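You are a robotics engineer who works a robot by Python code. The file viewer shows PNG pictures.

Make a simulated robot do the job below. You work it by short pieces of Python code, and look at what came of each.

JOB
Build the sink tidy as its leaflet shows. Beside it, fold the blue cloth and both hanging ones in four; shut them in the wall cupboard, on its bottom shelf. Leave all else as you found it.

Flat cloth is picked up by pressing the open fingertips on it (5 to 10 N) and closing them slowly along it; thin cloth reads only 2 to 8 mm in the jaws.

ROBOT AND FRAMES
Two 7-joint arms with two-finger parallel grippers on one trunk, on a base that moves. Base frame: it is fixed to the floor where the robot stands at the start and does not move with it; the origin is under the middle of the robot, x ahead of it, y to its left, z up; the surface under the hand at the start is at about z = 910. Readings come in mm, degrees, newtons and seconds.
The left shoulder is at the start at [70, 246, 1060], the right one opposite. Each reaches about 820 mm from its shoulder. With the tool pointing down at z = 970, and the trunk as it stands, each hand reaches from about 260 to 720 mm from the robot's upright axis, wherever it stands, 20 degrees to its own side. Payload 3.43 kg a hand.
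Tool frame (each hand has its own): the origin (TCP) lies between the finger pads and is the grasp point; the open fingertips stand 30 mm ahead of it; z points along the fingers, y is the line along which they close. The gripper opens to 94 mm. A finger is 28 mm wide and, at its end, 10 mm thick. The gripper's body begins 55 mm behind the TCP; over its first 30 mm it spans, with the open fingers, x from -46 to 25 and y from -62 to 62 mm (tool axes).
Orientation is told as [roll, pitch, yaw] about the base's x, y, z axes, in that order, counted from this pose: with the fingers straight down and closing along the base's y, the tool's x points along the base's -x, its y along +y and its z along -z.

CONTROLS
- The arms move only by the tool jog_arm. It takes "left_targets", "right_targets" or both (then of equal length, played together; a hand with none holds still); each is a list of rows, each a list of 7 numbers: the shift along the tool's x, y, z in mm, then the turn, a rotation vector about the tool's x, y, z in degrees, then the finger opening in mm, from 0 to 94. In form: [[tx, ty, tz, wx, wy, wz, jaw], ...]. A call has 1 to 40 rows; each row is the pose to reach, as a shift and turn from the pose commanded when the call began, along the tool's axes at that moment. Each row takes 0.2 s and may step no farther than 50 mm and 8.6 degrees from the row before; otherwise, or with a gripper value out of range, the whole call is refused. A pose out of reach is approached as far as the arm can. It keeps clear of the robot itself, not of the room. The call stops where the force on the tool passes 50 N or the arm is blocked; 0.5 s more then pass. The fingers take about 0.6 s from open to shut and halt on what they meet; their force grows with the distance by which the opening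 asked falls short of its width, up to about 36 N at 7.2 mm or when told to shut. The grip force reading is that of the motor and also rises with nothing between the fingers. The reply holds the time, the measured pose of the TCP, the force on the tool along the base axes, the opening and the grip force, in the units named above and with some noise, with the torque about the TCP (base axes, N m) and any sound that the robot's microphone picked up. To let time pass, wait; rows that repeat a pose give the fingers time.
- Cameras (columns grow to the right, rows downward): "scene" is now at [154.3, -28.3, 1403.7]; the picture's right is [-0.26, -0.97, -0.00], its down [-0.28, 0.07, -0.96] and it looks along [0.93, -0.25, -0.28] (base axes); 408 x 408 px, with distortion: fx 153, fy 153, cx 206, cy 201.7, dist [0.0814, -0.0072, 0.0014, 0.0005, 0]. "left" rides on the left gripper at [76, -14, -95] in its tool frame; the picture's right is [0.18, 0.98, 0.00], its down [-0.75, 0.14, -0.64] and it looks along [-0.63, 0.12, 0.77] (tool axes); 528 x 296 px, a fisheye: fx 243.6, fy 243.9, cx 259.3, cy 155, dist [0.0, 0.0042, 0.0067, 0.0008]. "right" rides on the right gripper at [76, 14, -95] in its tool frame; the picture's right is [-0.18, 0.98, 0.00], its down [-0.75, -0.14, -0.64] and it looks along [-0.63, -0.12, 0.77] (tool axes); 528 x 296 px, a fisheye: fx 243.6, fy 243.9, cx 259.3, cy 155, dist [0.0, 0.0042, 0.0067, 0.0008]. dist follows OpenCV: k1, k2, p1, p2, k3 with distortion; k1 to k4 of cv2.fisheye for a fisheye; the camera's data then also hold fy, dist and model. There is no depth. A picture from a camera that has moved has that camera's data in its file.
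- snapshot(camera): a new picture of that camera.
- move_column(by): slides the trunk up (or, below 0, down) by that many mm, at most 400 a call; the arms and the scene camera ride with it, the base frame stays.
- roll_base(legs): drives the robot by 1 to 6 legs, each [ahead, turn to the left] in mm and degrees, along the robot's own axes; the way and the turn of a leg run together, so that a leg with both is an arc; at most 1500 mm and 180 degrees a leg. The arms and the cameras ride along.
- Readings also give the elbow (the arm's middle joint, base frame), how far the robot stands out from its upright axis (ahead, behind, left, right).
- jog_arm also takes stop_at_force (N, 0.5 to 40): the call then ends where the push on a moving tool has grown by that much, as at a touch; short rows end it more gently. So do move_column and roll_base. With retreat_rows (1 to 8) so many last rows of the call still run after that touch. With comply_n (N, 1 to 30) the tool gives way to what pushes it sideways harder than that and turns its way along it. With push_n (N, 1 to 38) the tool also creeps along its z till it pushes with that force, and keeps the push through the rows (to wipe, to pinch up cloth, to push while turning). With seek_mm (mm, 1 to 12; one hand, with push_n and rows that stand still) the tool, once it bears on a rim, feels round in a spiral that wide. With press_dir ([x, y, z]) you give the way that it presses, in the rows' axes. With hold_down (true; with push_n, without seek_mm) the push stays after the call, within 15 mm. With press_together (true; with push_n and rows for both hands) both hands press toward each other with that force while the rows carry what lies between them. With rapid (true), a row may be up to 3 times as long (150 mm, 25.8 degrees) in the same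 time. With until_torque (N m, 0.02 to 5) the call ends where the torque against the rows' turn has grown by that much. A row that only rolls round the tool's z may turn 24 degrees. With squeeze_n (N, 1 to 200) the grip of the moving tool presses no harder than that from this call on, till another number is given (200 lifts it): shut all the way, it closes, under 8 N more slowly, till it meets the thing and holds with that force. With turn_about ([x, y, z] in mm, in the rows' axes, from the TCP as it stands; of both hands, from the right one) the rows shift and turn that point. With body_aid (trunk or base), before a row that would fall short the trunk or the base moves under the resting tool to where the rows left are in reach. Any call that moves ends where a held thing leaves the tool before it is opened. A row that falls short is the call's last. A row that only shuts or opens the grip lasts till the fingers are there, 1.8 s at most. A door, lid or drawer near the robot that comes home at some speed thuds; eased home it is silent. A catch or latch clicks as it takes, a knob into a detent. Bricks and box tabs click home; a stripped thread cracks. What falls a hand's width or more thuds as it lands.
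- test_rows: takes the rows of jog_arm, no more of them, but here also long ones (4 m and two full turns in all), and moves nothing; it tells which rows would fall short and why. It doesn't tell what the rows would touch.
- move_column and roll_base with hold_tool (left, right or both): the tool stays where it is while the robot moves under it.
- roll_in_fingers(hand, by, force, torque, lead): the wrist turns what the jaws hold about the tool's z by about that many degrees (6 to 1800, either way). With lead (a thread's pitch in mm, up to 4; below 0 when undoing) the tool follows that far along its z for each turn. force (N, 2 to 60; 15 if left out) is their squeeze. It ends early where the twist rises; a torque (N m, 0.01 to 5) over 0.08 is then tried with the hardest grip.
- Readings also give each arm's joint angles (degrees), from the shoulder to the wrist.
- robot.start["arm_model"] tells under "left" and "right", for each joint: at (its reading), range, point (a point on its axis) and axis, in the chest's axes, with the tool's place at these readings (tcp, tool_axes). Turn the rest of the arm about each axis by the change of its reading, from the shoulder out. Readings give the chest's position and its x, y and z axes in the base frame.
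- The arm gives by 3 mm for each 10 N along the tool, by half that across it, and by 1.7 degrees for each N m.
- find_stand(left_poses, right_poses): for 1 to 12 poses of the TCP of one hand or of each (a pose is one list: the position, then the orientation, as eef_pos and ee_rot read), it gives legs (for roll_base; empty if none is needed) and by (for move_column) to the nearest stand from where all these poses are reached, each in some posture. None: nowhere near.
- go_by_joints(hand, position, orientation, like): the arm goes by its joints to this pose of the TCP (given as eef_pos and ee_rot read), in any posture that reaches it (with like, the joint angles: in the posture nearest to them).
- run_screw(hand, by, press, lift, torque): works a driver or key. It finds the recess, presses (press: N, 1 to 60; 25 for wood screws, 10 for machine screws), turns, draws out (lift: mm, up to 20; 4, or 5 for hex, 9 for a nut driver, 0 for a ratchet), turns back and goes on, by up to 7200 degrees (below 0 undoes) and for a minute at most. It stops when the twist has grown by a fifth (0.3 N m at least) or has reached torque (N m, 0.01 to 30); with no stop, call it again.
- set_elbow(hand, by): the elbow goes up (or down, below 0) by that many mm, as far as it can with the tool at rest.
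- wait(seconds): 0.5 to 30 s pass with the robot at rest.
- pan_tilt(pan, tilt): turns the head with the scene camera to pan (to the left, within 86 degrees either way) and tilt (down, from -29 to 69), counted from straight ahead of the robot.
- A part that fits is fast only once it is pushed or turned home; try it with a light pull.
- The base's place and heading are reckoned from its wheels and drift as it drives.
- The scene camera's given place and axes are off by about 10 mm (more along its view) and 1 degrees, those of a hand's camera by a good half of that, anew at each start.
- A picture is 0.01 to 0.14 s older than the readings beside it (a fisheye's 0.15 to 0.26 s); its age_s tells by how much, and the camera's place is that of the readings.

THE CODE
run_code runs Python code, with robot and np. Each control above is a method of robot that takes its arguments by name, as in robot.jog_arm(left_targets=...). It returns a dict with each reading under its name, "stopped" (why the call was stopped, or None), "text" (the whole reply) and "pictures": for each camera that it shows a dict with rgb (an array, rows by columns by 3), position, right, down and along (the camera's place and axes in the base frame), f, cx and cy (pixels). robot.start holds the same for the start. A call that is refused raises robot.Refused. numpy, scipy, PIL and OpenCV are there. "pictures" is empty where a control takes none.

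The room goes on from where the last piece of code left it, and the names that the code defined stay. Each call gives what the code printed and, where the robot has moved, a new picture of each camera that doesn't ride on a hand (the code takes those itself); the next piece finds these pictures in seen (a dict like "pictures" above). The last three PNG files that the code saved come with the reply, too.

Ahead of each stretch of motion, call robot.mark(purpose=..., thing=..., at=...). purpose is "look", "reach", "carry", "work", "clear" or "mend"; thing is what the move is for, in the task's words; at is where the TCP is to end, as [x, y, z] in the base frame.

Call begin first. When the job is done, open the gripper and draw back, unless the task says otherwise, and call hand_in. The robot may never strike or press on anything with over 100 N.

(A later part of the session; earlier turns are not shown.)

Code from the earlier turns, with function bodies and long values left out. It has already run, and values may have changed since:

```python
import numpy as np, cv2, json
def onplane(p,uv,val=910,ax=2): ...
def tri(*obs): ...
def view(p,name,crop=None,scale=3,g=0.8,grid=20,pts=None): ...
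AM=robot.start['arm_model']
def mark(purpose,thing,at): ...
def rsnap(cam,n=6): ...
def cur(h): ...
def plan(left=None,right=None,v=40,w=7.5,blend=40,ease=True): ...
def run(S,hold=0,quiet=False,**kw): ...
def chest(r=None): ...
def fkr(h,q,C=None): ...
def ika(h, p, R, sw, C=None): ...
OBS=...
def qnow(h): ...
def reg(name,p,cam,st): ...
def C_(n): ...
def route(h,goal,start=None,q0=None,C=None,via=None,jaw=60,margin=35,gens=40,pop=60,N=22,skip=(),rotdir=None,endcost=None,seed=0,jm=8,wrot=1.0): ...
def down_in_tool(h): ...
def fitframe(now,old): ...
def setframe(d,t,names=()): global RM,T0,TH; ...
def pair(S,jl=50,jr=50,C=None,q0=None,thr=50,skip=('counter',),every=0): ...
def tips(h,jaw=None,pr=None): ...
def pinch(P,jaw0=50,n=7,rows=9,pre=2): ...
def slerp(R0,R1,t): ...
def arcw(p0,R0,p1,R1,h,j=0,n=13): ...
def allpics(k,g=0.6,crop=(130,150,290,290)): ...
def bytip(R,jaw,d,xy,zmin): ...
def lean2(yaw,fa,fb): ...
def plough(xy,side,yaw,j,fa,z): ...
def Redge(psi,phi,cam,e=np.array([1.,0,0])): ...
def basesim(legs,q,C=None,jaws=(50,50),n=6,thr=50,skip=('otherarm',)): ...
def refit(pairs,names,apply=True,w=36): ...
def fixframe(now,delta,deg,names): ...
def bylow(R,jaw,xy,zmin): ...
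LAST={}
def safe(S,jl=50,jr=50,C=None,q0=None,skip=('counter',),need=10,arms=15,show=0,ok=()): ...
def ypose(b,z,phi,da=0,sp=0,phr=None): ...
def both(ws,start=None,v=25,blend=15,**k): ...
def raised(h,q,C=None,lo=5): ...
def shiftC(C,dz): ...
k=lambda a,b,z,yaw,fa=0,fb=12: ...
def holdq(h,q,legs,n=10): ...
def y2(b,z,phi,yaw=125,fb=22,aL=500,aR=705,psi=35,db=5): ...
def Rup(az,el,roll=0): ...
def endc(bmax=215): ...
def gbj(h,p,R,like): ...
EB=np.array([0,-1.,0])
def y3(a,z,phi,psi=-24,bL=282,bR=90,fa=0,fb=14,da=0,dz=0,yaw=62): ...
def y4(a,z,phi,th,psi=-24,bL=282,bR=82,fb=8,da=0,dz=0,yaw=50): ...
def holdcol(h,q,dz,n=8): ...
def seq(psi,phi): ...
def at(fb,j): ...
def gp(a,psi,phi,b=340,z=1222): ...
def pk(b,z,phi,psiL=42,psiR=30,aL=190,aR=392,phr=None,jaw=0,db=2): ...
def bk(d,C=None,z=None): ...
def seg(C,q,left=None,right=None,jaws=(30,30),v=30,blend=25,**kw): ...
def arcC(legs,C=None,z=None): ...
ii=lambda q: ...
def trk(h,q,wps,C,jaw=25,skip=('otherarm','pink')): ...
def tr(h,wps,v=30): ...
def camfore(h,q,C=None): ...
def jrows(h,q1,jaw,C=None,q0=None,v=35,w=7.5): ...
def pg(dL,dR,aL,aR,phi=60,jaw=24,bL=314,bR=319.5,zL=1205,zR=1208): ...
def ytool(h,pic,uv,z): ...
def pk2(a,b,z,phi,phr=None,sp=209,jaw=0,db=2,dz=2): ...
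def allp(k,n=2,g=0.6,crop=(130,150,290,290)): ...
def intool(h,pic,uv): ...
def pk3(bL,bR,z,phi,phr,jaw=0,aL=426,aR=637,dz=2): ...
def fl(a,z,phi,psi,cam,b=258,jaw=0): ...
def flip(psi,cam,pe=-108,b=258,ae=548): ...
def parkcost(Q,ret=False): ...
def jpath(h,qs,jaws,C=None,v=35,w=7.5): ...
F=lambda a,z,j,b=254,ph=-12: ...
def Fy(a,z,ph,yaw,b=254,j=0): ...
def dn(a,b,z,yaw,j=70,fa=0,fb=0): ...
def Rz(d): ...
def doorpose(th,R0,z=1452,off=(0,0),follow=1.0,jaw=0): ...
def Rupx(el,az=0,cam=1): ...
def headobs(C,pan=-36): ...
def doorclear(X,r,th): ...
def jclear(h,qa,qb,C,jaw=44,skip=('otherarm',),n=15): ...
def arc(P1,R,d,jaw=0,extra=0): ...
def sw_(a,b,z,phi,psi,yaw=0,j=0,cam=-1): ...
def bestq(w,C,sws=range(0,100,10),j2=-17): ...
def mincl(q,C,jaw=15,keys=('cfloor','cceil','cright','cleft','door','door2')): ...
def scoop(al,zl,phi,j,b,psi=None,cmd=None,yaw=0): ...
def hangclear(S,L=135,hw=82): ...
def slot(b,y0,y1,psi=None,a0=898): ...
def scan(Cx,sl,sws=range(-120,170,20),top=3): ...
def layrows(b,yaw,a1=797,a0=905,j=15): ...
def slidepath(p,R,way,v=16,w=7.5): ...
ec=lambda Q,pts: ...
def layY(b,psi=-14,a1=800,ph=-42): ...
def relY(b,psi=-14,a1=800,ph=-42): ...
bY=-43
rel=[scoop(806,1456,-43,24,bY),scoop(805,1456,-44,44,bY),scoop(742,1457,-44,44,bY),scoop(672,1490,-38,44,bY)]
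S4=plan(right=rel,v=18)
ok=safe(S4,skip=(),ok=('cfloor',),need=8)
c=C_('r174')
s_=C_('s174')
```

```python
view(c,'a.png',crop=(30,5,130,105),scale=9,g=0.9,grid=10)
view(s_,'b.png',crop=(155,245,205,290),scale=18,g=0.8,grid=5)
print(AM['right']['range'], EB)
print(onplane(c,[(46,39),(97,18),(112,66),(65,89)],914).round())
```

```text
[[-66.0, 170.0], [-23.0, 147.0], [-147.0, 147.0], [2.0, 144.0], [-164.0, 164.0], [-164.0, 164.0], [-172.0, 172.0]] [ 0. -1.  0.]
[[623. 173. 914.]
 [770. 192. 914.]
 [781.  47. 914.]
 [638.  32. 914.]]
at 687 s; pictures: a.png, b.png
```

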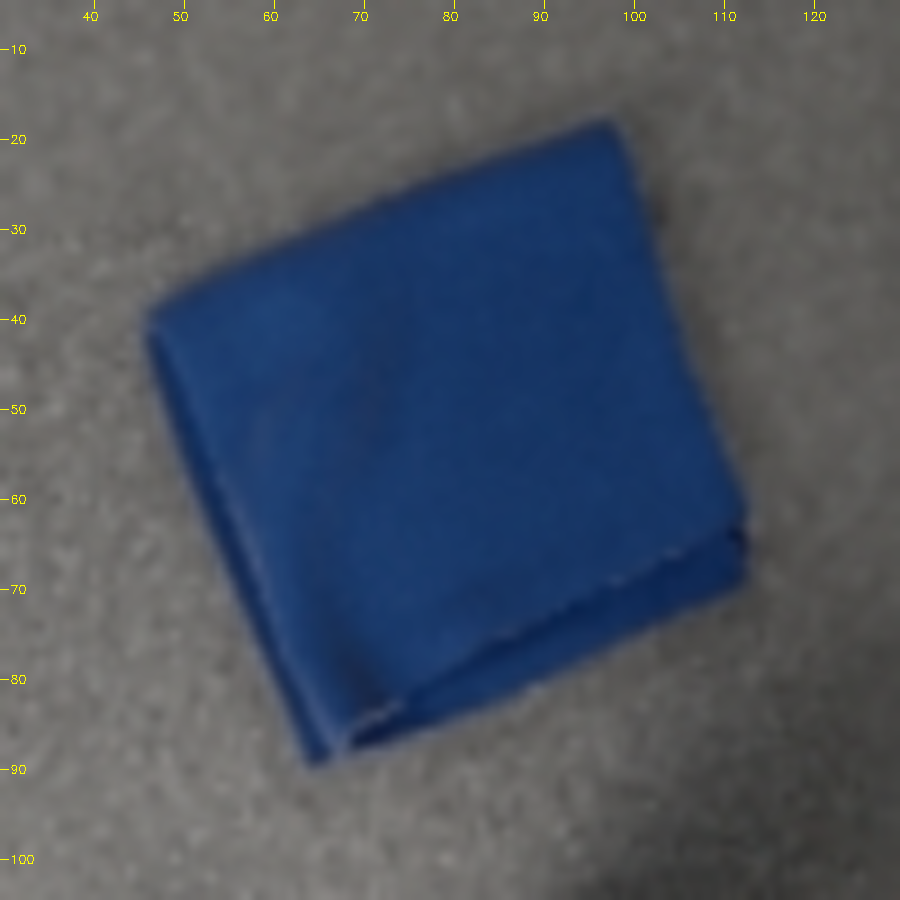

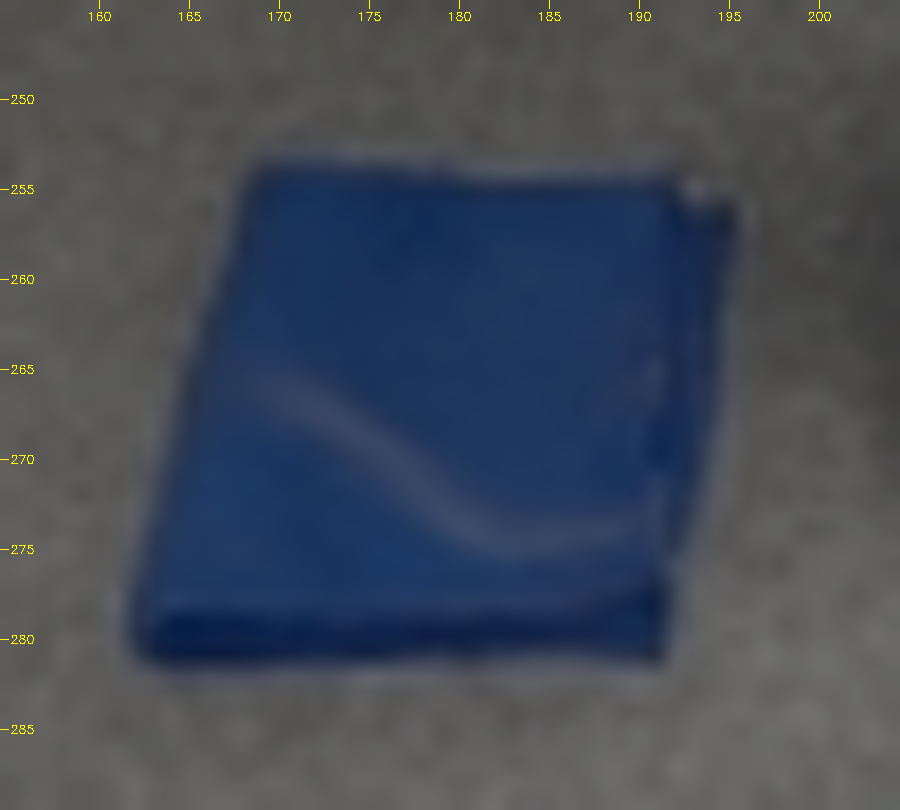

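```python
OBS['yellowS']=('box',[740,-126,1430],[900,26,1482])
def layB(b,psi,yaw=0,a1=790,ph=-40):
    return [sw_(790,b,1580,8,psi,yaw),sw_(a1+112,b,1572,6,psi,yaw),scoop(a1+92,1535,-4,8,b,psi=psi,cmd=0,yaw=yaw),scoop(a1+45,1492,-22,8,b,psi=psi,cmd=0,yaw=yaw),scoop(a1,1458,ph,8,b,psi=psi,cmd=0,yaw=yaw),
            scoop(a1,1456,ph-2,40,b,psi=psi,yaw=yaw),scoop(a1-55,1457,ph-2,40,b,psi=psi,yaw=yaw),scoop(672,1490,-36,40,b,psi=psi,yaw=yaw)]
bB=-200
for legs in ([[-45,-17.6]],[[0,-17.6]],[[0,-12]],[[-20,-15]],[[0,0]]):
    Cx=arcC(legs); print('legs',legs,Cx[0].round())
    for psi in (0,-5,-9):
        e_=sw_(655,bB,1588,10,psi); out=[]
        for sw in range(60,170,10):
            for q in ika('right',e_[0],e_[1],sw,Cx):
                if q[5]<0 or q[1]>95: continue
                q2,t=trk('right',q,layB(bB,psi),Cx,jaw=15,skip=('otherarm','head'))
                out.append((float(t.split()[1])<0.01,int(t.split('(')[1].split(',')[0]),sw,ii(q),ii(q2),t))
        for o in sorted(out,reverse=True)[:1]: print('   ',psi,o[2:])
```

```text
legs [[-45, -17.6]] [  -6. -172. 1252.]
    0 (100, [131, 67, 98, 111, -8, 106, -68], [142, 54, 87, 83, 18, 132, -89], "err 0.000 mg (28, 1) eb -374 {'cfloor': (12, 'finger')}")
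    -5 (110, [115, 68, 118, 113, -6, 103, -73], [131, 56, 104, 84, 11, 135, -95], "err 0.000 mg (26, 3) eb -371 {'cright': (13, 'wrist'), 'cfloor': (11, 'finger')}")
    -9 (110, [119, 71, 114, 113, 2, 96, -70], [134, 59, 101, 85, 21, 128, -90], "err 0.000 mg (32, 3) eb -385 {'cright': (0, 'wrist'), 'cceil': (24, 'grip'), 'cfloor': (11, 'finger')}")
legs [[0, -17.6]] [  26. -140. 1252.]
    0 (100, [144, 72, 89, 118, -3, 109, -70], [154, 60, 78, 91, 23, 134, -89], "err 0.000 mg (16, 1) eb -392 {'cfloor': (12, 'finger')}")
    -5 (110, [124, 74, 112, 119, -1, 105, -74], [140, 62, 97, 92, 15, 138, -96], "err 0.000 mg (25, 6) eb -390 {'cright': (13, 'wrist'), 'cfloor': (11, 'finger')}")
    -9 (110, [134, 78, 102, 119, 8, 97, -71], [147, 65, 89, 92, 27, 129, -89], "err 0.000 mg (23, 1) eb -406 {'cright': (0, 'wrist'), 'cceil': (24, 'grip'), 'cfloor': (11, 'finger')}")
legs [[0, -12]] [  26. -140. 1252.]
    0 (110, [139, 79, 99, 121, -8, 114, -79], [155, 66, 81, 94, 8, 147, -101], "err 0.000 mg (15, 1) eb -381 {'cfloor': (12, 'finger')}")
    -5 (120, [111, 79, 130, 121, -4, 110, -83], [136, 68, 106, 95, -3, 154, -111], "err 0.000 mg (10, 6) eb -370 {'cright': (13, 'wrist'), 'cfloor': (11, 'finger')}")
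    -9 (120, [125, 83, 116, 121, 5, 103, -79], [143, 70, 99, 95, 11, 144, -102], "err 0.000 mg (20, 6) eb -388 {'cright': (0, 'wrist'), 'cceil': (24, 'grip'), 'cfloor': (11, 'finger')}")
legs [[-20, -15]] [  12. -154. 1252.]
    0 (110, [118, 71, 117, 117, -13, 113, -79], [137, 60, 99, 89, 1, 147, -103], "err 0.000 mg (16, 6) eb -368 {'cfloor': (12, 'finger')}")
    -5 (110, [127, 76, 108, 117, -2, 104, -74], [142, 63, 93, 90, 15, 137, -95], "err 0.000 mg (26, 6) eb -389 {'cright': (13, 'wrist'), 'cfloor': (11, 'finger')}")
    -9 (110, [139, 78, 96, 118, 7, 97, -70], [151, 65, 84, 91, 28, 128, -88], "err 0.000 mg (19, 1) eb -405 {'cright': (0, 'wrist'), 'cceil': (24, 'grip'), 'cfloor': (11, 'finger')}")
legs [[0, 0]] [  26. -140. 1252.]
    -5 (140, [9, 87, -118, 125, -7, 117, -97], [23, 106, -141, 99, 7, 152, -110], "err 0.000 mg (6, 3) eb -374 {'cright': (13, 'wrist'), 'cfloor': (11, 'finger')}")
    -9 (150, [38, 83, -143, 125, -5, 117, -102], [30, 106, -147, 99, 15, 145, -106], "err 0.000 mg (0, 3) eb -358 {'cright': (0, 'wrist'), 'cceil': (24, 'grip'), 'cfloor': (11, 'finger')}")
at 687 s; pictures: none, as the robot has not moved
```

```python
CD=arcC([[-45,-17.6]]); C=chest()
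def scoopB(b,psi):
    return [scoop(400,853,8,84,b,psi=psi),scoop(418,853,8,84,b,psi=psi),scoop(417,909,-2,10,b,psi=psi,cmd=0),sw_(418,b,960,-3,psi),sw_(432,b-8,1075,-8,psi)]
for nm,Cx in (('here',C),('door',CD),('door1200',arcC([[-45,-17.6]],z=1190))):
    for b in (120,170,220,260):
        for psi in (0,-5):
            pre=sw_(350,b,897,0,psi,j=80); out=[]
            for sw in range(-100,130,10):
                for q in ika('right',pre[0],pre[1],sw,Cx):
                    if q[5]<0 or q[1]>95: continue
                    q2,t=trk('right',q,scoopB(b,psi),Cx,jaw=15,skip=('otherarm','head','blue'))
                    out.append((float(t.split()[1])<0.01,int(t.split('(')[1].split(',')[0]),sw,ii(q),ii(q2),t))
            for o in sorted(out,reverse=True)[:1]: print(nm,b,psi,o[2:])
```

```text
here 260 0 (120, [43, -23, 85, 32, -92, 158, -38], [35, -4, 125, 85, -127, 154, -81], "err 0.009 mg (0, 2) eb -3 {'counter': (5, 'finger')}")
here 260 -5 (120, [43, -16, 85, 44, -98, 162, -44], [38, 2, 120, 90, -122, 156, -81], "err 0.000 mg (4, 6) eb -14 {'counter': (4, 'finger')}")
door 170 -5 (120, [41, -21, 77, 45, -87, 144, -31], [57, -1, 96, 88, -99, 162, -73], "err 0.000 mg (0, 2) eb -120 {'counter': (4, 'finger')}")
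door1200 170 -5 (120, [46, -15, 81, 63, -106, 163, -57], [56, -2, 105, 92, -108, 163, -86], "err 0.000 mg (0, 6) eb -123 {'counter': (4, 'finger')}")
at 687 s; pictures: none, as the robot has not moved
```

```python
C=chest()
for b in (200,225,250):
  for yw in (14,18):
    pre=sw_(350,b-17,897,0,0,yaw=yw,j=80); out=[]
    sc=[scoop(400,853,8,84,b-4,psi=0,yaw=yw),scoop(417,853,8,84,b,psi=0,yaw=yw),scoop(416,909,-2,10,b,psi=0,yaw=yw,cmd=0),sw_(418,b,960,-3,0,yw),sw_(432,b-8,1085,-8,0,yw)]
    for nm,Cx in (('here',C),('door',CD)):
        out=[]
        for sw in range(-100,130,10):
            for q in ika('right',pre[0],pre[1],sw,Cx):
                if q[5]<0 or q[1]>95: continue
                q2,t=trk('right',q,sc,Cx,jaw=15,skip=('otherarm','head','blue'))
                out.append((float(t.split()[1])<0.01,int(t.split('(')[1].split(',')[0]),sw,ii(q),ii(q2),t))
        for o in sorted(out,reverse=True)[:1]: print(nm,b,yw,o[2:])
g=dn(690,108,945,6)
for sw in range(-40,130,20):
    for q in ika('right',g[0],g[1],sw,C):
        if q[5]<0: continue
        q2,t=trk('right',q,[dn(690,108,922,6),dn(445,245,922,15)],C,jaw=70,skip=('otherarm','blue','counter')); print(sw,ii(q),fkr('right',q,C)[2][3].round(),ii(q2),t)
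```

```text
door 200 14 (120, [41, -15, 77, 55, -85, 135, -27], [60, 1, 95, 90, -78, 142, -56], "err 0.000 mg (5, 2) eb -129 {'counter': (3, 'finger')}")
door 200 18 (120, [41, -11, 77, 60, -85, 131, -26], [59, 4, 95, 93, -74, 136, -53], "err 0.000 mg (9, 2) eb -142 {'counter': (3, 'finger')}")
door 225 14 (120, [41, -22, 78, 44, -80, 127, -20], [48, -6, 108, 82, -84, 126, -55], "err 0.028 mg (0, 2) eb -117 {'counter': (3, 'finger')}")
here 225 18 (50, [78, -23, 30, 77, -23, 160, -2], [111, 5, 50, 112, -16, 151, -9], "err 0.000 mg (0, 2) eb 50 {'counter': (3, 'finger')}")
door 225 18 (120, [41, -17, 78, 51, -81, 125, -20], [60, -1, 96, 87, -71, 131, -49], "err 0.000 mg (2, 2) eb -120 {'counter': (3, 'finger')}")
here 250 18 (60, [73, -18, 37, 71, -39, 164, -15], [103, 7, 56, 106, -31, 157, -23], "err 0.000 mg (1, 6) eb 39 {'counter': (3, 'finger')}")
-40 [110, -8, -40, 70, -150, 67, 170] [ 412.   15. 1329.] [124, -23, -10, 90, -138, 46, 172] err 0.264 mg (0, 2) eb 45 
20 [120, 27, 8, 70, 138, 59, -150] [ 509. -101. 1355.] [119, -1, 20, 81, 142, 50, -124] err 0.000 mg (21, 2) eb 0 
40 [115, 38, 26, 70, 113, 67, -142] [ 534. -140. 1329.] [112, 12, 36, 81, 112, 59, -113] err 0.000 mg (30, 7) eb -26 
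60 [105, 48, 49, 70, 89, 79, -140] [ 550. -171. 1289.] [101, 23, 56, 81, 86, 74, -110] err 0.000 mg (32, 7) eb -52 
80 [88, 53, 78, 70, 66, 92, -142] [ 555. -191. 1239.] [85, 29, 80, 81, 60, 91, -115] err 0.000 mg (30, 7) eb -73 {'roll': (10, 'fore')}
100 [68, 53, 110, 70, 43, 106, -150] [ 549. -196. 1186.] [67, 28, 105, 81, 34, 109, -126] err 0.000 mg (23, 7) eb -85 {'roll': (-10, 'fore')}
120 [52, 46, 138, 70, 18, 120, -161] [ 531. -187. 1137.] [53, 22, 126, 81, 8, 126, -141] err 0.000 mg (8, 3) eb -86 {'roll': (-7, 'fore'), 'trail': (23, 'upper'), 'brush': (17, 'upper')}
at 687 s; pictures: none, as the robot has not moved
```

```python
g=dn(714,109,945,-85,j=50)
cand={}
for sw in range(-20,100,10):
    for q in ika('right',g[0],g[1],sw,C):
        if q[5]<0: continue
        q2,t=trk('right',q,[dn(714,109,922,-85,j=50),dn(464,269,922,-74,j=50)],C,jaw=50,skip=('otherarm','blue','counter')); print(sw,ii(q),fkr('right',q,C)[2][3].round(),ii(q2),t); cand[sw]=q
print(ii(qnow('right')))
```

```text
0 [116, 16, -8, 62, 164, 61, -75] [ 487.  -60. 1346.] [117, -11, 7, 71, 164, 53, -51] err 0.000 mg (0, 5) eb 26 
10 [116, 22, 1, 62, 151, 62, -69] [ 501.  -79. 1344.] [116, -7, 12, 71, 155, 54, -46] err 0.000 mg (8, 5) eb 19 
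20 [116, 27, 9, 62, 138, 64, -64] [ 514.  -98. 1338.] [115, -1, 20, 71, 141, 56, -39] err 0.000 mg (21, 2) eb 8 
30 [114, 33, 18, 62, 126, 67, -60] [ 526. -116. 1328.] [112, 5, 29, 71, 127, 59, -34] err 0.000 mg (27, 2) eb -3 
40 [111, 38, 28, 62, 113, 71, -57] [ 536. -133. 1315.] [108, 10, 37, 71, 113, 64, -30] err 0.000 mg (33, 2) eb -15 
50 [107, 42, 39, 62, 101, 75, -55] [ 544. -148. 1298.] [104, 15, 47, 71, 100, 70, -28] err 0.000 mg (38, 2) eb -27 
60 [102, 46, 51, 62, 90, 81, -54] [ 549. -160. 1279.] [98, 19, 57, 71, 87, 76, -28] err 0.000 mg (42, 2) eb -38 
70 [95, 49, 65, 62, 78, 86, -55] [ 553. -170. 1258.] [91, 22, 68, 71, 74, 84, -29] err 0.000 mg (45, 2) eb -47 {'roll': (17, 'fore')}
80 [87, 51, 79, 62, 67, 92, -57] [ 553. -177. 1236.] [84, 24, 80, 71, 62, 92, -32] err 0.000 mg (47, 2) eb -55 {'roll': (8, 'fore')}
90 [78, 51, 94, 62, 55, 99, -59] [ 552. -181. 1212.] [76, 25, 93, 71, 49, 100, -36] err 0.000 mg (47, 2) eb -61 {'roll': (-4, 'fore')}
[159, 65, 75, 91, 22, 136, -85]
at 687 s; pictures: none, as the robot has not moved
```

```python
def ecost(et,s=30,extra=None):
    def f(Q,pts):
        E=pts[3] if (len(pts)<12 and np.ndim(pts[3])==2 and len(pts[3])==len(Q)) else pts[:,3]
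        return (np.linalg.norm(E-et,axis=1)/s)**2+(extra(Q) if extra else 0)
    return f
g=dn(712,109,975,-85,j=50); et=np.array([535,-135,1335.]); res=[]
for seed in (0,1,2):
    W=route('right',g,via=(520,30,1250),jaw=50,margin=45,seed=seed,endcost=ecost(et,50),gens=45)
    S=plan(right=W+[dn(714,109,934,-85,j=50)],v=42); print(safe(S,skip=(),ok=('blue',),show=4)); res.append(S)
```

```text
route cost 12.2
    3 [ 630.   11. 1406.] [147, 69, 75, 107, 27, 134, -73] elb [ 524. -312. 1359.]
    7 [ 666.   54. 1256.] [126, 73, 76, 106, 41, 113, -60] elb [ 541. -302. 1313.]
    11 [ 696.   95. 1104.] [106, 68, 76, 91, 60, 90, -52] elb [ 554. -265. 1282.]
    15 [713. 109. 976.] [91, 50, 73, 63, 72, 90, -56] elb [ 553. -175. 1246.]
right 17 rows, end q [89, 50, 73, 62, 72, 88, -56] elb [ 553. -172. 1241.] err 0.000 {'counter': (25, 'finger', 16), 'roll': (14, 'fore', 16), 'blue': (-5, 'finger', 16)}
  arms apart 441 at 16
   every row is in reach
True
route cost 12.2
    3 [ 630.    5. 1399.] [147, 71, 76, 107, 30, 133, -76] elb [ 524. -318. 1352.]
    7 [ 665.   59. 1250.] [126, 72, 76, 106, 42, 112, -61] elb [ 541. -300. 1313.]
    11 [ 702.  100. 1097.] [105, 67, 76, 89, 61, 88, -54] elb [ 554. -259. 1281.]
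    15 [713. 109. 976.] [91, 50, 73, 63, 72, 90, -56] elb [ 553. -175. 1246.]
right 17 rows, end q [89, 50, 73, 62, 72, 88, -56] elb [ 553. -172. 1241.] err 0.000 {'counter': (25, 'finger', 16), 'roll': (14, 'fore', 16), 'blue': (-5, 'finger', 16)}
  arms apart 441 at 16
   every row is in reach
True
route cost 12.2
    3 [ 630.    7. 1398.] [147, 71, 75, 110, 26, 132, -71] elb [ 525. -318. 1350.]
    7 [ 662.   62. 1246.] [125, 73, 75, 108, 40, 110, -56] elb [ 541. -301. 1312.]
    11 [ 702.  104. 1091.] [104, 67, 75, 89, 62, 86, -53] elb [ 555. -259. 1279.]
    15 [713. 109. 976.] [91, 50, 72, 63, 72, 90, -56] elb [ 553. -175. 1247.]
right 17 rows, end q [90, 50, 72, 62, 73, 88, -55] elb [ 553. -172. 1242.] err 0.000 {'counter': (25, 'finger', 16), 'roll': (14, 'fore', 16), 'blue': (-5, 'finger', 16)}
  arms apart 441 at 16
   every row is in reach
True
at 687 s; pictures: scene
```

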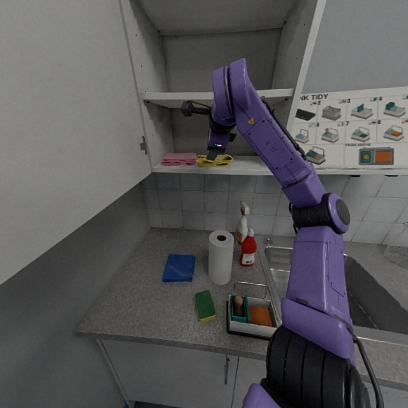

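```python
et=np.array([542,-146,1300.]); res=[]
g=dn(712,109,965,-85,j=50)
for seed,s_w in ((0,14),(1,10),(2,14)):
    W=route('right',g,via=(560,90,1250),jaw=50,margin=45,seed=seed,endcost=ecost(et,s_w),gens=60)
    S=plan(right=W+[dn(714,109,934,-85,j=50)],v=42); print(safe(S,skip=(),ok=('blue',),show=4)); res.append(S)
```

```text
route cost 15.6
    3 [ 637.  -41. 1471.] [162, 69, 69, 104, 23, 138, -103] elb [ 508. -335. 1372.]
    7 [ 641.   20. 1319.] [142, 81, 73, 112, 48, 112, -92] elb [ 527. -344. 1306.]
    11 [ 670.   94. 1174.] [121, 78, 68, 96, 85, 77, -92] elb [ 540. -318. 1288.]
    15 [ 712.  169. 1061.] [100, 55, 66, 61, 116, 71, -99] elb [ 556. -199. 1272.]
    19 [ 717.  146. 1034.] [107, 48, 53, 62, 101, 76, -69] elb [ 550. -174. 1296.]
    23 [714. 109. 964.] [103, 44, 46, 62, 95, 77, -54] elb [ 547. -153. 1282.]
right 24 rows, end q [103, 44, 46, 62, 95, 77, -54] elb [ 547. -153. 1282.] err 0.000 {'counter': (25, 'finger', 23), 'roll': (33, 'fore', 23), 'blue': (-5, 'finger', 23), 'cfloor': (42, 'wrist', 10)}
  arms apart 437 at 23
   every row is in reach
True
route cost 16.5
    3 [ 631.  -30. 1435.] [158, 72, 71, 108, 27, 136, -98] elb [ 515. -337. 1354.]
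    7 [ 644.   34. 1287.] [136, 83, 73, 111, 55, 103, -84] elb [ 528. -347. 1294.]
    11 [ 686.  114. 1152.] [115, 75, 68, 89, 99, 68, -92] elb [ 545. -304. 1285.]
    15 [ 728.  182. 1067.] [101, 51, 64, 57, 117, 69, -92] elb [ 554. -184. 1277.]
    19 [ 723.  160. 1054.] [110, 43, 49, 58, 101, 78, -65] elb [ 542. -151. 1310.]
    23 [714. 109. 964.] [104, 43, 44, 62, 97, 76, -54] elb [ 546. -150. 1286.]
right 24 rows, end q [104, 43, 44, 62, 97, 76, -54] elb [ 546. -150. 1286.] err 0.000 {'counter': (25, 'finger', 23), 'roll': (35, 'fore', 23), 'blue': (-5, 'finger', 23), 'cfloor': (42, 'wrist', 9)}
  arms apart 436 at 20
   every row is in reach
True
route cost 15.6
    3 [ 638.  -39. 1477.] [162, 68, 68, 103, 22, 137, -103] elb [ 507. -332. 1376.]
    7 [ 641.   19. 1335.] [144, 80, 72, 112, 44, 113, -95] elb [ 527. -343. 1311.]
    11 [ 672.   89. 1192.] [123, 79, 68, 99, 80, 78, -93] elb [ 538. -326. 1288.]
    15 [ 714.  157. 1070.] [101, 58, 67, 65, 116, 70, -104] elb [ 557. -218. 1274.]
    19 [ 723.  153. 1042.] [104, 49, 57, 58, 106, 76, -76] elb [ 551. -175. 1288.]
    23 [713. 109. 976.] [105, 45, 46, 63, 95, 78, -54] elb [ 547. -156. 1289.]
right 25 rows, end q [103, 44, 46, 62, 95, 77, -54] elb [ 547. -153. 1282.] err 0.000 {'counter': (25, 'finger', 24), 'roll': (33, 'fore', 24), 'blue': (-5, 'finger', 24), 'cfloor': (41, 'wrist', 11)}
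  arms apart 437 at 24
   every row is in reach
True
at 687 s; pictures: scene
```

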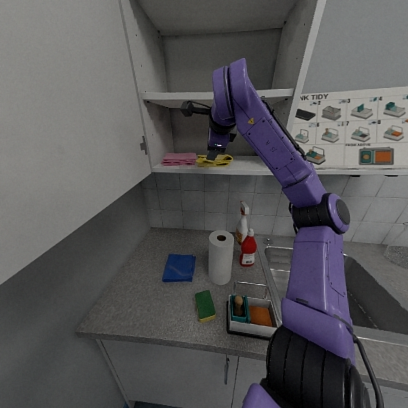

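```python
res={}
for yw,fb in ((-85,-10),(-55,0),(-55,-8),(-25,0),(5,0)):
    g=dn(706,112,965,yw,j=50,fb=fb)
    W=route('right',g,via=(600,40,1250),jaw=50,margin=45,seed=0,endcost=ecost(et,40),gens=35)
    S=plan(right=W+[dn(707,112,924,yw,j=50,fb=fb)],v=42); print(yw,fb,safe(S,skip=(),ok=('blue','counter'))); res[yw,fb]=W
```

```text
route cost 9.5
right 17 rows, end q [86, 41, 75, 51, 64, 100, -61] elb [ 540. -128. 1227.] err 0.000 {'counter': (13, 'finger', 16), 'roll': (27, 'fore', 16), 'blue': (-17, 'finger', 16)}
  arms apart 430 at 16
   every row is in reach
-85 -10 True
route cost 11.2
right 17 rows, end q [90, 49, 69, 62, 75, 85, -83] elb [ 552. -169. 1243.] err 0.000 {'counter': (15, 'finger', 16), 'roll': (14, 'fore', 16), 'blue': (-15, 'finger', 16)}
  arms apart 440 at 16
   every row is in reach
-55 0 True
route cost 9.2
right 17 rows, end q [87, 42, 73, 54, 67, 97, -89] elb [ 543. -136. 1232.] err 0.000 {'counter': (11, 'finger', 16), 'roll': (24, 'fore', 16), 'blue': (-19, 'finger', 16)}
  arms apart 432 at 16
   every row is in reach
-55 -8 True
route cost 10.6
right 19 rows, end q [91, 49, 67, 62, 77, 84, -113] elb [ 552. -168. 1246.] err 0.000 {'counter': (15, 'finger', 18), 'roll': (15, 'fore', 18), 'blue': (-15, 'finger', 18)}
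  arms apart 440 at 18
   every row is in reach
-25 0 True
route cost 10.4
right 21 rows, end q [93, 48, 64, 62, 79, 83, -143] elb [ 552. -166. 1250.] err 0.000 {'counter': (15, 'finger', 20), 'roll': (17, 'fore', 20), 'blue': (-15, 'finger', 20)}
  arms apart 440 at 20
   every row is in reach
5 0 True
at 687 s; pictures: scene
```

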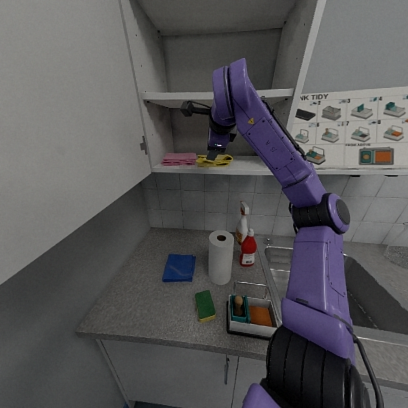

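```python
g=dn(712,111,965,-85,j=50,fb=-11)
W=route('right',g,via=(610,40,1250),jaw=50,margin=45,seed=0,endcost=ecost(np.array([535,-110,1275.]),30),gens=45)
G=dn(713,110,929,-85,j=50,fb=-11)
S=plan(right=W+[G],v=42); ok=safe(S,skip=(),ok=('blue','counter'),need=25,show=3); print(ok)
if ok:
    mark('reach','blue cloth',G[0]); r=run(S)
    allp(175,crop=(120,220,260,340))
```

```text
route cost 9.1
    2 [ 629.   -9. 1441.] [152, 66, 74, 100, 27, 141, -79] elb [ 516. -311. 1375.]
    5 [ 639.   20. 1326.] [138, 69, 74, 102, 35, 136, -71] elb [ 533. -298. 1345.]
    8 [ 667.   43. 1213.] [122, 68, 74, 97, 44, 123, -64] elb [ 546. -279. 1316.]
    11 [ 689.   74. 1100.] [105, 63, 75, 87, 53, 107, -56] elb [ 555. -244. 1286.]
    14 [710. 115. 998.] [92, 43, 73, 54, 62, 105, -63] elb [ 544. -137. 1250.]
right 17 rows, end q [86, 39, 74, 48, 64, 102, -63] elb [ 538. -122. 1229.] err 0.000 {'counter': (18, 'finger', 16), 'roll': (31, 'fore', 16), 'blue': (-12, 'finger', 16), 'door2': (44, 'cam', 6)}
  arms apart 428 at 16
   every row is in reach
True
t 691.3 stopped: None
  right p [710.9 117.9 959.5] rpy [ -1.1 -10.7 -84.8] F [-0.1 -0.1  0.5] T [-0.06, -0.01, 0.01] gap 48.3 gf 0.0 elb [ 538. -122. 1231.] q [ 87.  39.  73.  49.  65. 101. -63.]
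  base [  26.5 -138.9] hd 54.7 chest z 1251.1
   right off by [-2.1  2.2  1.1]
at 691 s; pictures: scene, a.png, b.png, c.png
```

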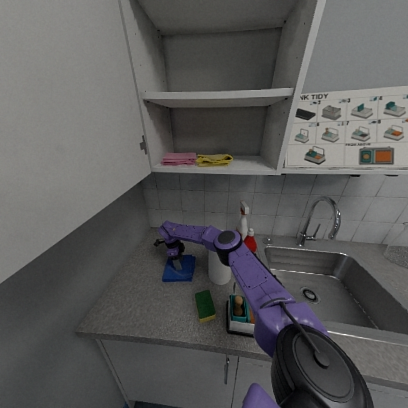

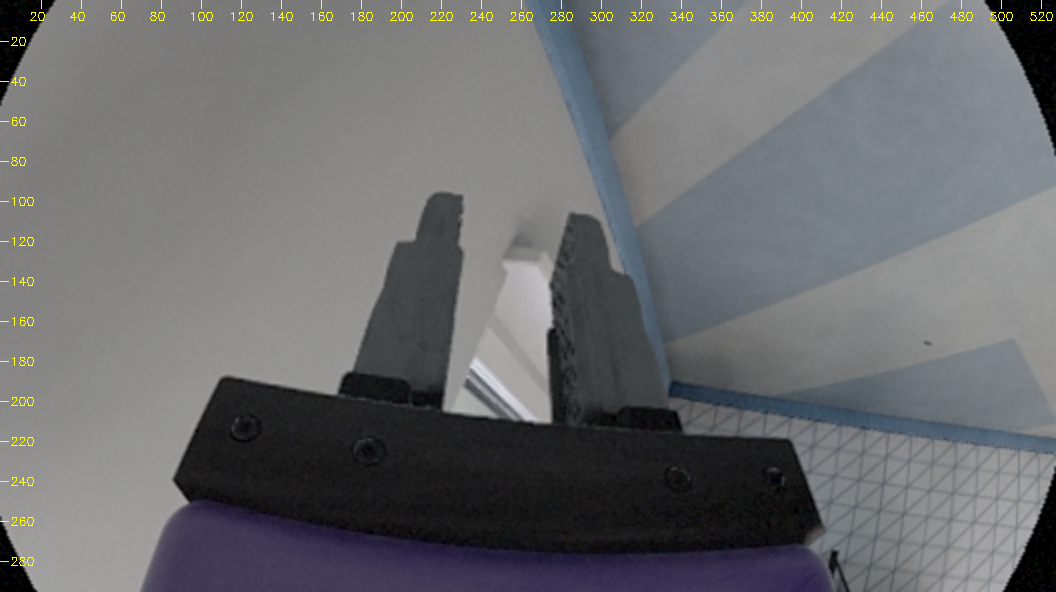

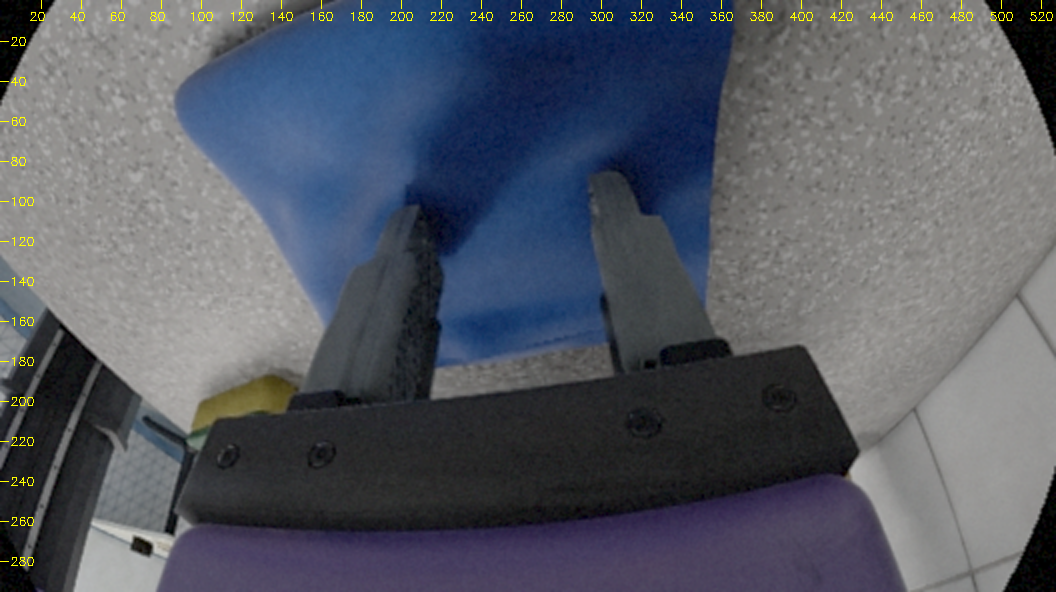

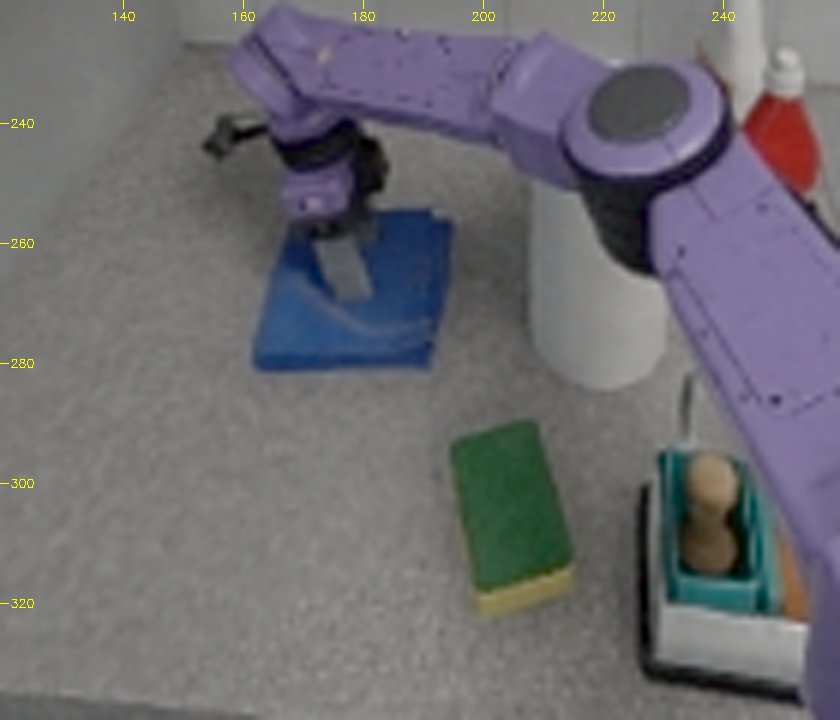

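```python
p,R=cur('right'); t0=p+30*R[:,2]; print(t0)
def slide2(t0,R,way,j=50,v=16):
    W=[]
    for a,b,tn in way:
        Rn=Rz(tn)@R; W.append((np.array([a,b,t0[2]])-30*Rn[:,2],Rn,j))
    return plan(right=W,v=v,w=7.5,blend=30)['right']
rows=[(p,R,50)]*3+slide2(t0,R,[(590,215,6),(461,272,11)],v=18)
lowered=[(pp-[0,0,7],RR,j) for pp,RR,j in rows]
ok=safe({'right':lowered},skip=('counter','blue'),need=20,show=5); print(ok,len(rows))
if ok:
    mark('carry','blue cloth',rows[-1][0]); r=run({'right':rows},push_n=4,press_dir=down_in_tool('right'))
    allp(176,crop=(70,250,210,370))
```

```text
[710.9 112.3 930. ]
    4 [691. 135. 952.] [86, 37, 73, 50, 65, 101, -60] elb [ 535. -113. 1227.]
    9 [625. 190. 952.] [86, 30, 74, 53, 64, 102, -54] elb [ 519.  -81. 1227.]
    14 [554. 236. 952.] [86, 23, 75, 54, 63, 103, -48] elb [ 497.  -49. 1225.]
    19 [476. 271. 952.] [86, 15, 76, 56, 62, 103, -42] elb [ 471.  -19. 1223.]
right 22 rows, end q [86, 13, 76, 56, 62, 104, -41] elb [ 464.  -13. 1223.] err 0.000 {'leftwall': (7, 'cam', 21), 'roll': (30, 'fore', 0)}
  arms apart 334 at 21
   every row is in reach
False 22
at 691 s; pictures: scene
```

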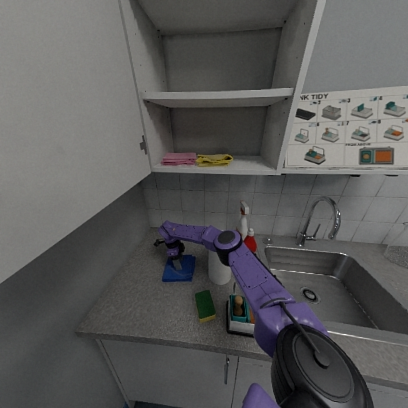

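```python
W=[dn(590,213,929,-79,j=50,fb=-6),dn(461,270,927.5,-74,j=50,fb=1)]
rows=[(p,R,50)]*3+plan(right=W,v=18,blend=30)['right']
lowered=[(pp-[0,0,7],RR,j) for pp,RR,j in rows]
ok=safe({'right':lowered},skip=('counter','blue'),need=20); print(ok,len(rows))
if ok:
    mark('carry','blue cloth',rows[-1][0]); r=run({'right':rows},push_n=4,press_dir=down_in_tool('right'))
    allp(176,crop=(70,250,210,370))
```

```text
right 21 rows, end q [84, 25, 81, 72, 61, 91, -30] elb [ 503.  -58. 1216.] err 0.000 {'leftwall': (36, 'cam', 20), 'roll': (30, 'fore', 0)}
  arms apart 337 at 20
   every row is in reach
True 21
t 696.7 stopped: None
  right p [460.8 268.6 958.2] rpy [  0.3   0.8 -73.9] F [ 0.2 -0.2  1.2] T [0.01, 0.03, -0.02] gap 47.7 gf 0.3 elb [ 504.  -59. 1225.] q [ 86.  25.  79.  73.  63.  91. -30.]
  base [  26.5 -138.9] hd 54.7 chest z 1251.1
at 697 s; pictures: scene, a.png, b.png, c.png
```

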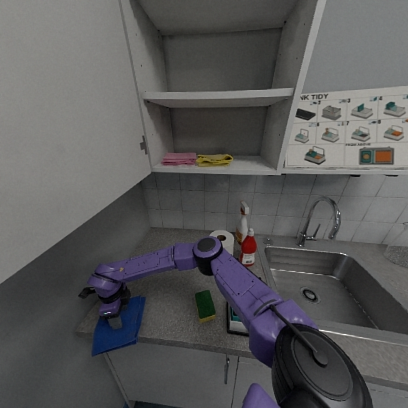

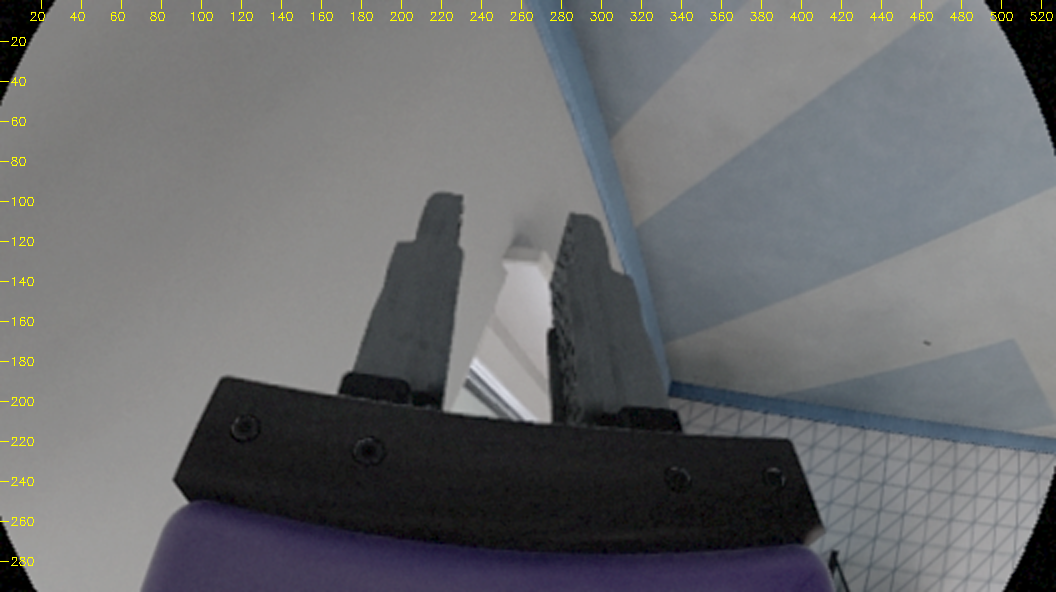

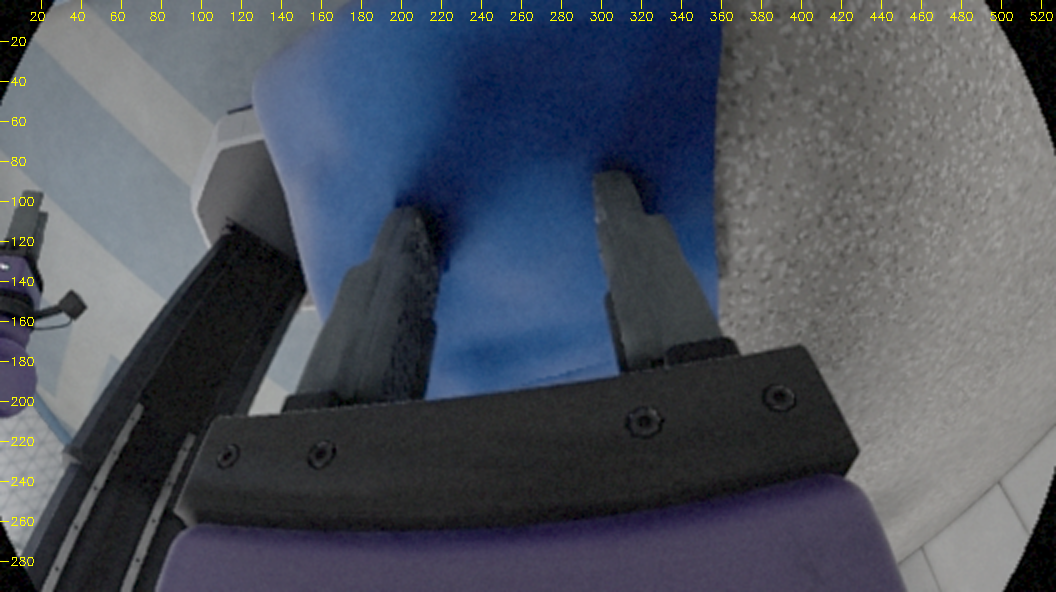

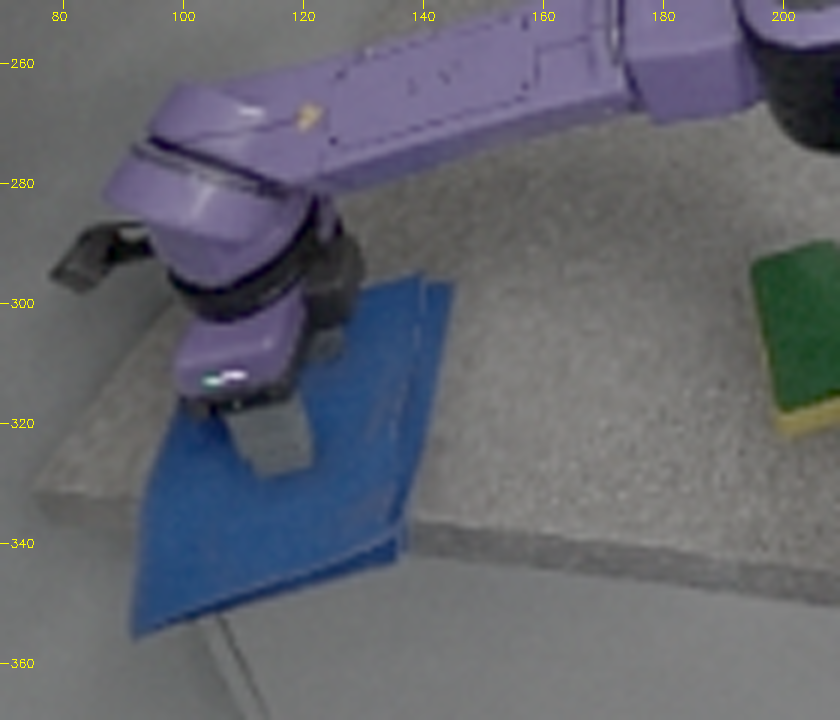

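```python
c=C_('r176'); s_=C_('s176')
print('FL',tri((c,(126,45)),(s_,(91.8,355.3))))
for z in (880,895,905,915): print(z,onplane(s_,[(91.8,355.3),(113,349.5),(135.5,343),(137,336)],z).round().tolist())
print('back right',onplane(s_,[(145,297),(140,295.5)],915).round(), 'counter edge',onplane(s_,[(150,337.5),(80,331.5)],910).round())
view(s_,'a.png',crop=(80,290,160,365),scale=12,g=0.6,grid=10)
```

```text
FL (array([369. , 307.9, 910.8]), [[-6.0, -4.7], [2.1, -1.3]])
880 [[376.0, 331.0, 880.0], [393.0, 270.0, 880.0], [415.0, 201.0, 880.0], [433.0, 206.0, 880.0]]
895 [[371.0, 322.0, 895.0], [388.0, 262.0, 895.0], [409.0, 195.0, 895.0], [427.0, 200.0, 895.0]]
905 [[368.0, 316.0, 905.0], [385.0, 257.0, 905.0], [405.0, 191.0, 905.0], [423.0, 196.0, 905.0]]
915 [[365.0, 310.0, 915.0], [381.0, 252.0, 915.0], [402.0, 187.0, 915.0], [419.0, 192.0, 915.0]]
back right [[547. 228. 915.]
 [551. 253. 915.]] counter edge [[421. 146. 910.]
 [421. 405. 910.]]
at 697 s; pictures: a.png
```

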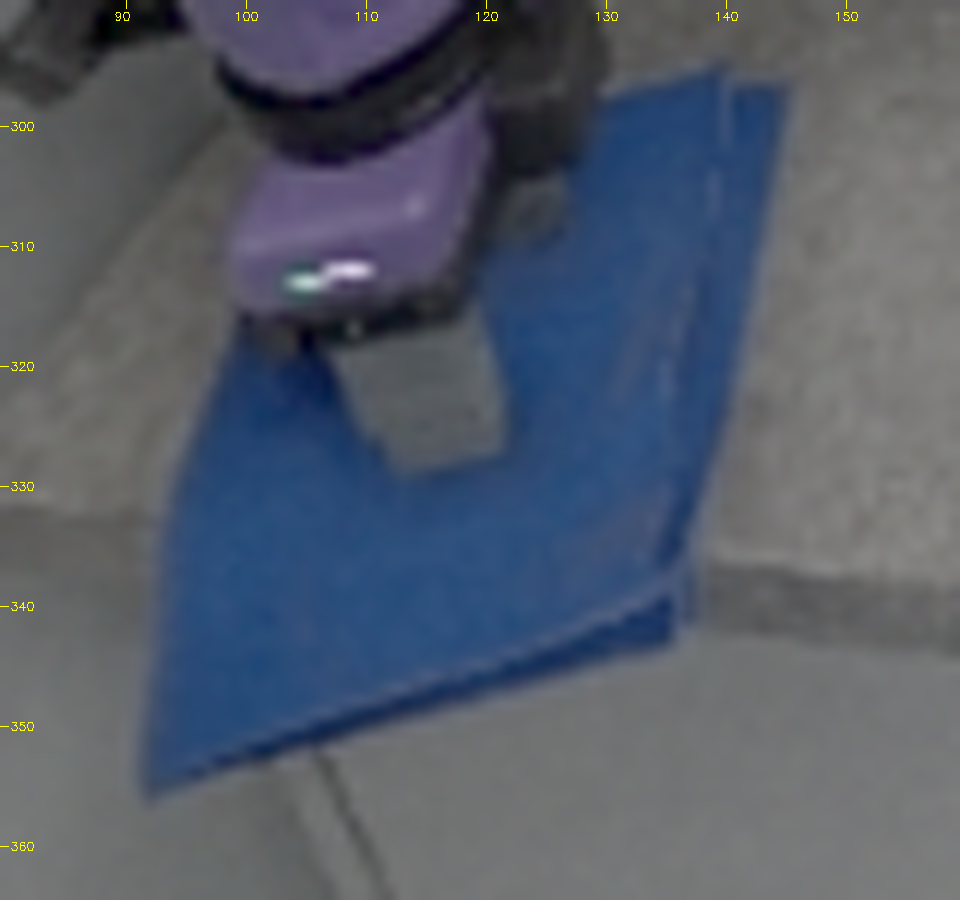

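```python
OBS['blue']=('box',[368,185,885],[552,372,932])
PSI=0
pre=sw_(350,238,910,-10,0,yaw=25,j=70)
scB=[scoop(392,872,-4,70,255,yaw=19),scoop(414,876,-2,70,263,yaw=16),scoop(414.5,909,-2,9,263,yaw=16,cmd=0)]
liftB=[sw_(418,263,965,-3,0,16),sw_(436,256,1085,-8,0,16)]
for sw in range(0,100,10):
    for q in ika('right',pre[0],pre[1],sw,C):
        if q[5]<0: continue
        q2,t=trk('right',q,scB+liftB,C,jaw=15,skip=('otherarm','blue')); print(sw,ii(q),fkr('right',q,C)[2][3].round(),ii(q2),t)
```

```text
50 [87, -18, 36, 87, -7, 137, 13] [ 336.   55. 1215.] [113, -3, 46, 101, 2, 136, 2] err 0.000 mg (4, 2) eb 54 {'counter': (4, 'finger')}
60 [82, -12, 42, 87, -23, 145, 2] [ 359.   45. 1194.] [107, 2, 51, 101, -13, 146, -10] err 0.000 mg (10, 2) eb 43 {'counter': (4, 'finger')}
70 [77, -7, 48, 87, -39, 152, -11] [ 378.   31. 1170.] [102, 6, 57, 101, -29, 156, -23] err 0.000 mg (8, 6) eb 32 {'counter': (4, 'finger')}
80 [71, -2, 54, 87, -55, 158, -23] [ 392.   14. 1144.] [99, 8, 60, 101, -40, 162, -33] err 0.000 mg (1, 6) eb 22 {'counter': (4, 'finger')}
90 [65, 2, 61, 87, -69, 162, -33] [ 401.   -5. 1118.] [99, 8, 60, 101, -40, 162, -32] err 0.000 mg (2, 6) eb 24 {'counter': (4, 'finger')}
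at 697 s; pictures: none, as the robot has not moved
```

```python
et=np.array([357,45,1196.]); res=[]
up=dn(456,266,958,-74,j=54,fb=1)
Su=plan(right=[up]); safe(Su,skip=('counter','blue')); qU=LAST['right'].copy()
for seed in (0,1):
    W=route('right',pre,start=up[:2],q0=qU,via=(345,240,1000),jaw=70,margin=30,seed=seed,endcost=ecost(et,18,lambda Q:(np.maximum(25-Q[:,5],0)/5)**2),gens=50)
    S=plan(right=[up]+W,v=36); print(safe(S,skip=(),ok=('blue','counter'),jr=70,show=3)); res.append(S)
    print('   then',trk('right',LAST['right'],scB+liftB,C,jaw=15,skip=('otherarm','blue')))
```

```text
right 1 rows, end q [89, 27, 80, 76, 63, 93, -30] elb [ 508.  -64. 1240.] err 0.000 {'leftwall': (40, 'cam', 0)}
  arms apart 328 at 0
   every row is in reach
route cost 5.3
    2 [ 409.  255. 1002.] [89, 32, 81, 95, 56, 86, -18] elb [ 524.  -89. 1243.]
    5 [362. 244. 991.] [88, 35, 76, 113, 30, 77, 3] elb [ 530. -103. 1235.]
    8 [337. 236. 963.] [86, 29, 64, 119, -6, 87, 18] elb [ 515.  -77. 1221.]
    11 [320. 229. 943.] [87, 10, 52, 111, -25, 116, 17] elb [ 457.   -7. 1217.]
    14 [321. 226. 922.] [85, -8, 44, 95, -22, 138, 8] elb [ 379.   39. 1206.]
right 17 rows, end q [84, -13, 41, 88, -20, 143, 4] elb [ 355.   47. 1198.] err 0.000 {'leftwall': (38, 'cam', 0), 'counter': (37, 'finger', 0), 'blue': (13, 'finger', 0)}
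  arms apart 75 at 16
   every row is in reach
True
   then (array([108.6,   0.9,  50.5, 100.9, -10.2, 143.8,  -7.8]), "err 0.000 mg (9, 2) eb 46 {'counter': (4, 'finger')}")
route cost 5.4
    2 [ 428.  256. 1003.] [90, 32, 80, 93, 56, 87, -21] elb [ 524.  -89. 1248.]
    5 [ 387.  244. 1016.] [91, 38, 77, 113, 35, 78, -4] elb [ 536. -116. 1249.]
    8 [349. 233. 995.] [89, 34, 67, 123, -2, 85, 15] elb [ 528.  -98. 1235.]
    11 [322. 224. 950.] [87, 12, 53, 113, -24, 117, 16] elb [ 462.  -12. 1219.]
    14 [322. 225. 923.] [85, -8, 44, 95, -22, 139, 7] elb [ 381.   38. 1206.]
right 17 rows, end q [83, -13, 41, 88, -20, 143, 4] elb [ 355.   47. 1197.] err 0.000 {'leftwall': (38, 'cam', 0), 'counter': (37, 'finger', 0), 'blue': (13, 'finger', 0)}
  arms apart 75 at 16
   every row is in reach
True
   then (array([108.5,   1. ,  50.6, 100.9, -10.6, 144. ,  -8.1]), "err 0.000 mg (9, 2) eb 45 {'counter': (4, 'finger')}")
at 697 s; pictures: scene
```

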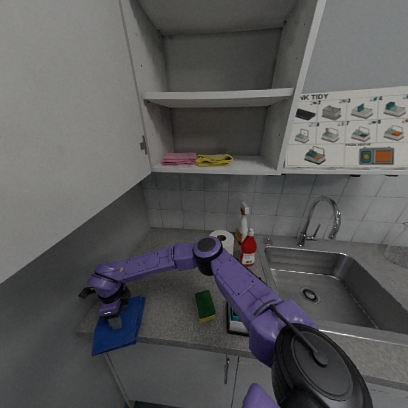

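```python
S=res[0]; mark('reach','blue cloth',scB[-1][0]); r=run(S)
allp(177,crop=(70,250,210,390))
```

```text
t 700.6 stopped: None
  right p [323.3 225.8 914.8] rpy [ 79.8   0.2 -64.9] F [-0.7  0.1  3. ] T [-0.13, 0.28, -0.12] gap 68.7 gf 0.2 elb [ 355.   47. 1198.] q [ 84. -13.  41.  88. -19. 143.   4.]
  base [  26.5 -138.9] hd 54.7 chest z 1251.2
at 701 s; pictures: scene, a.png, b.png, c.png
```

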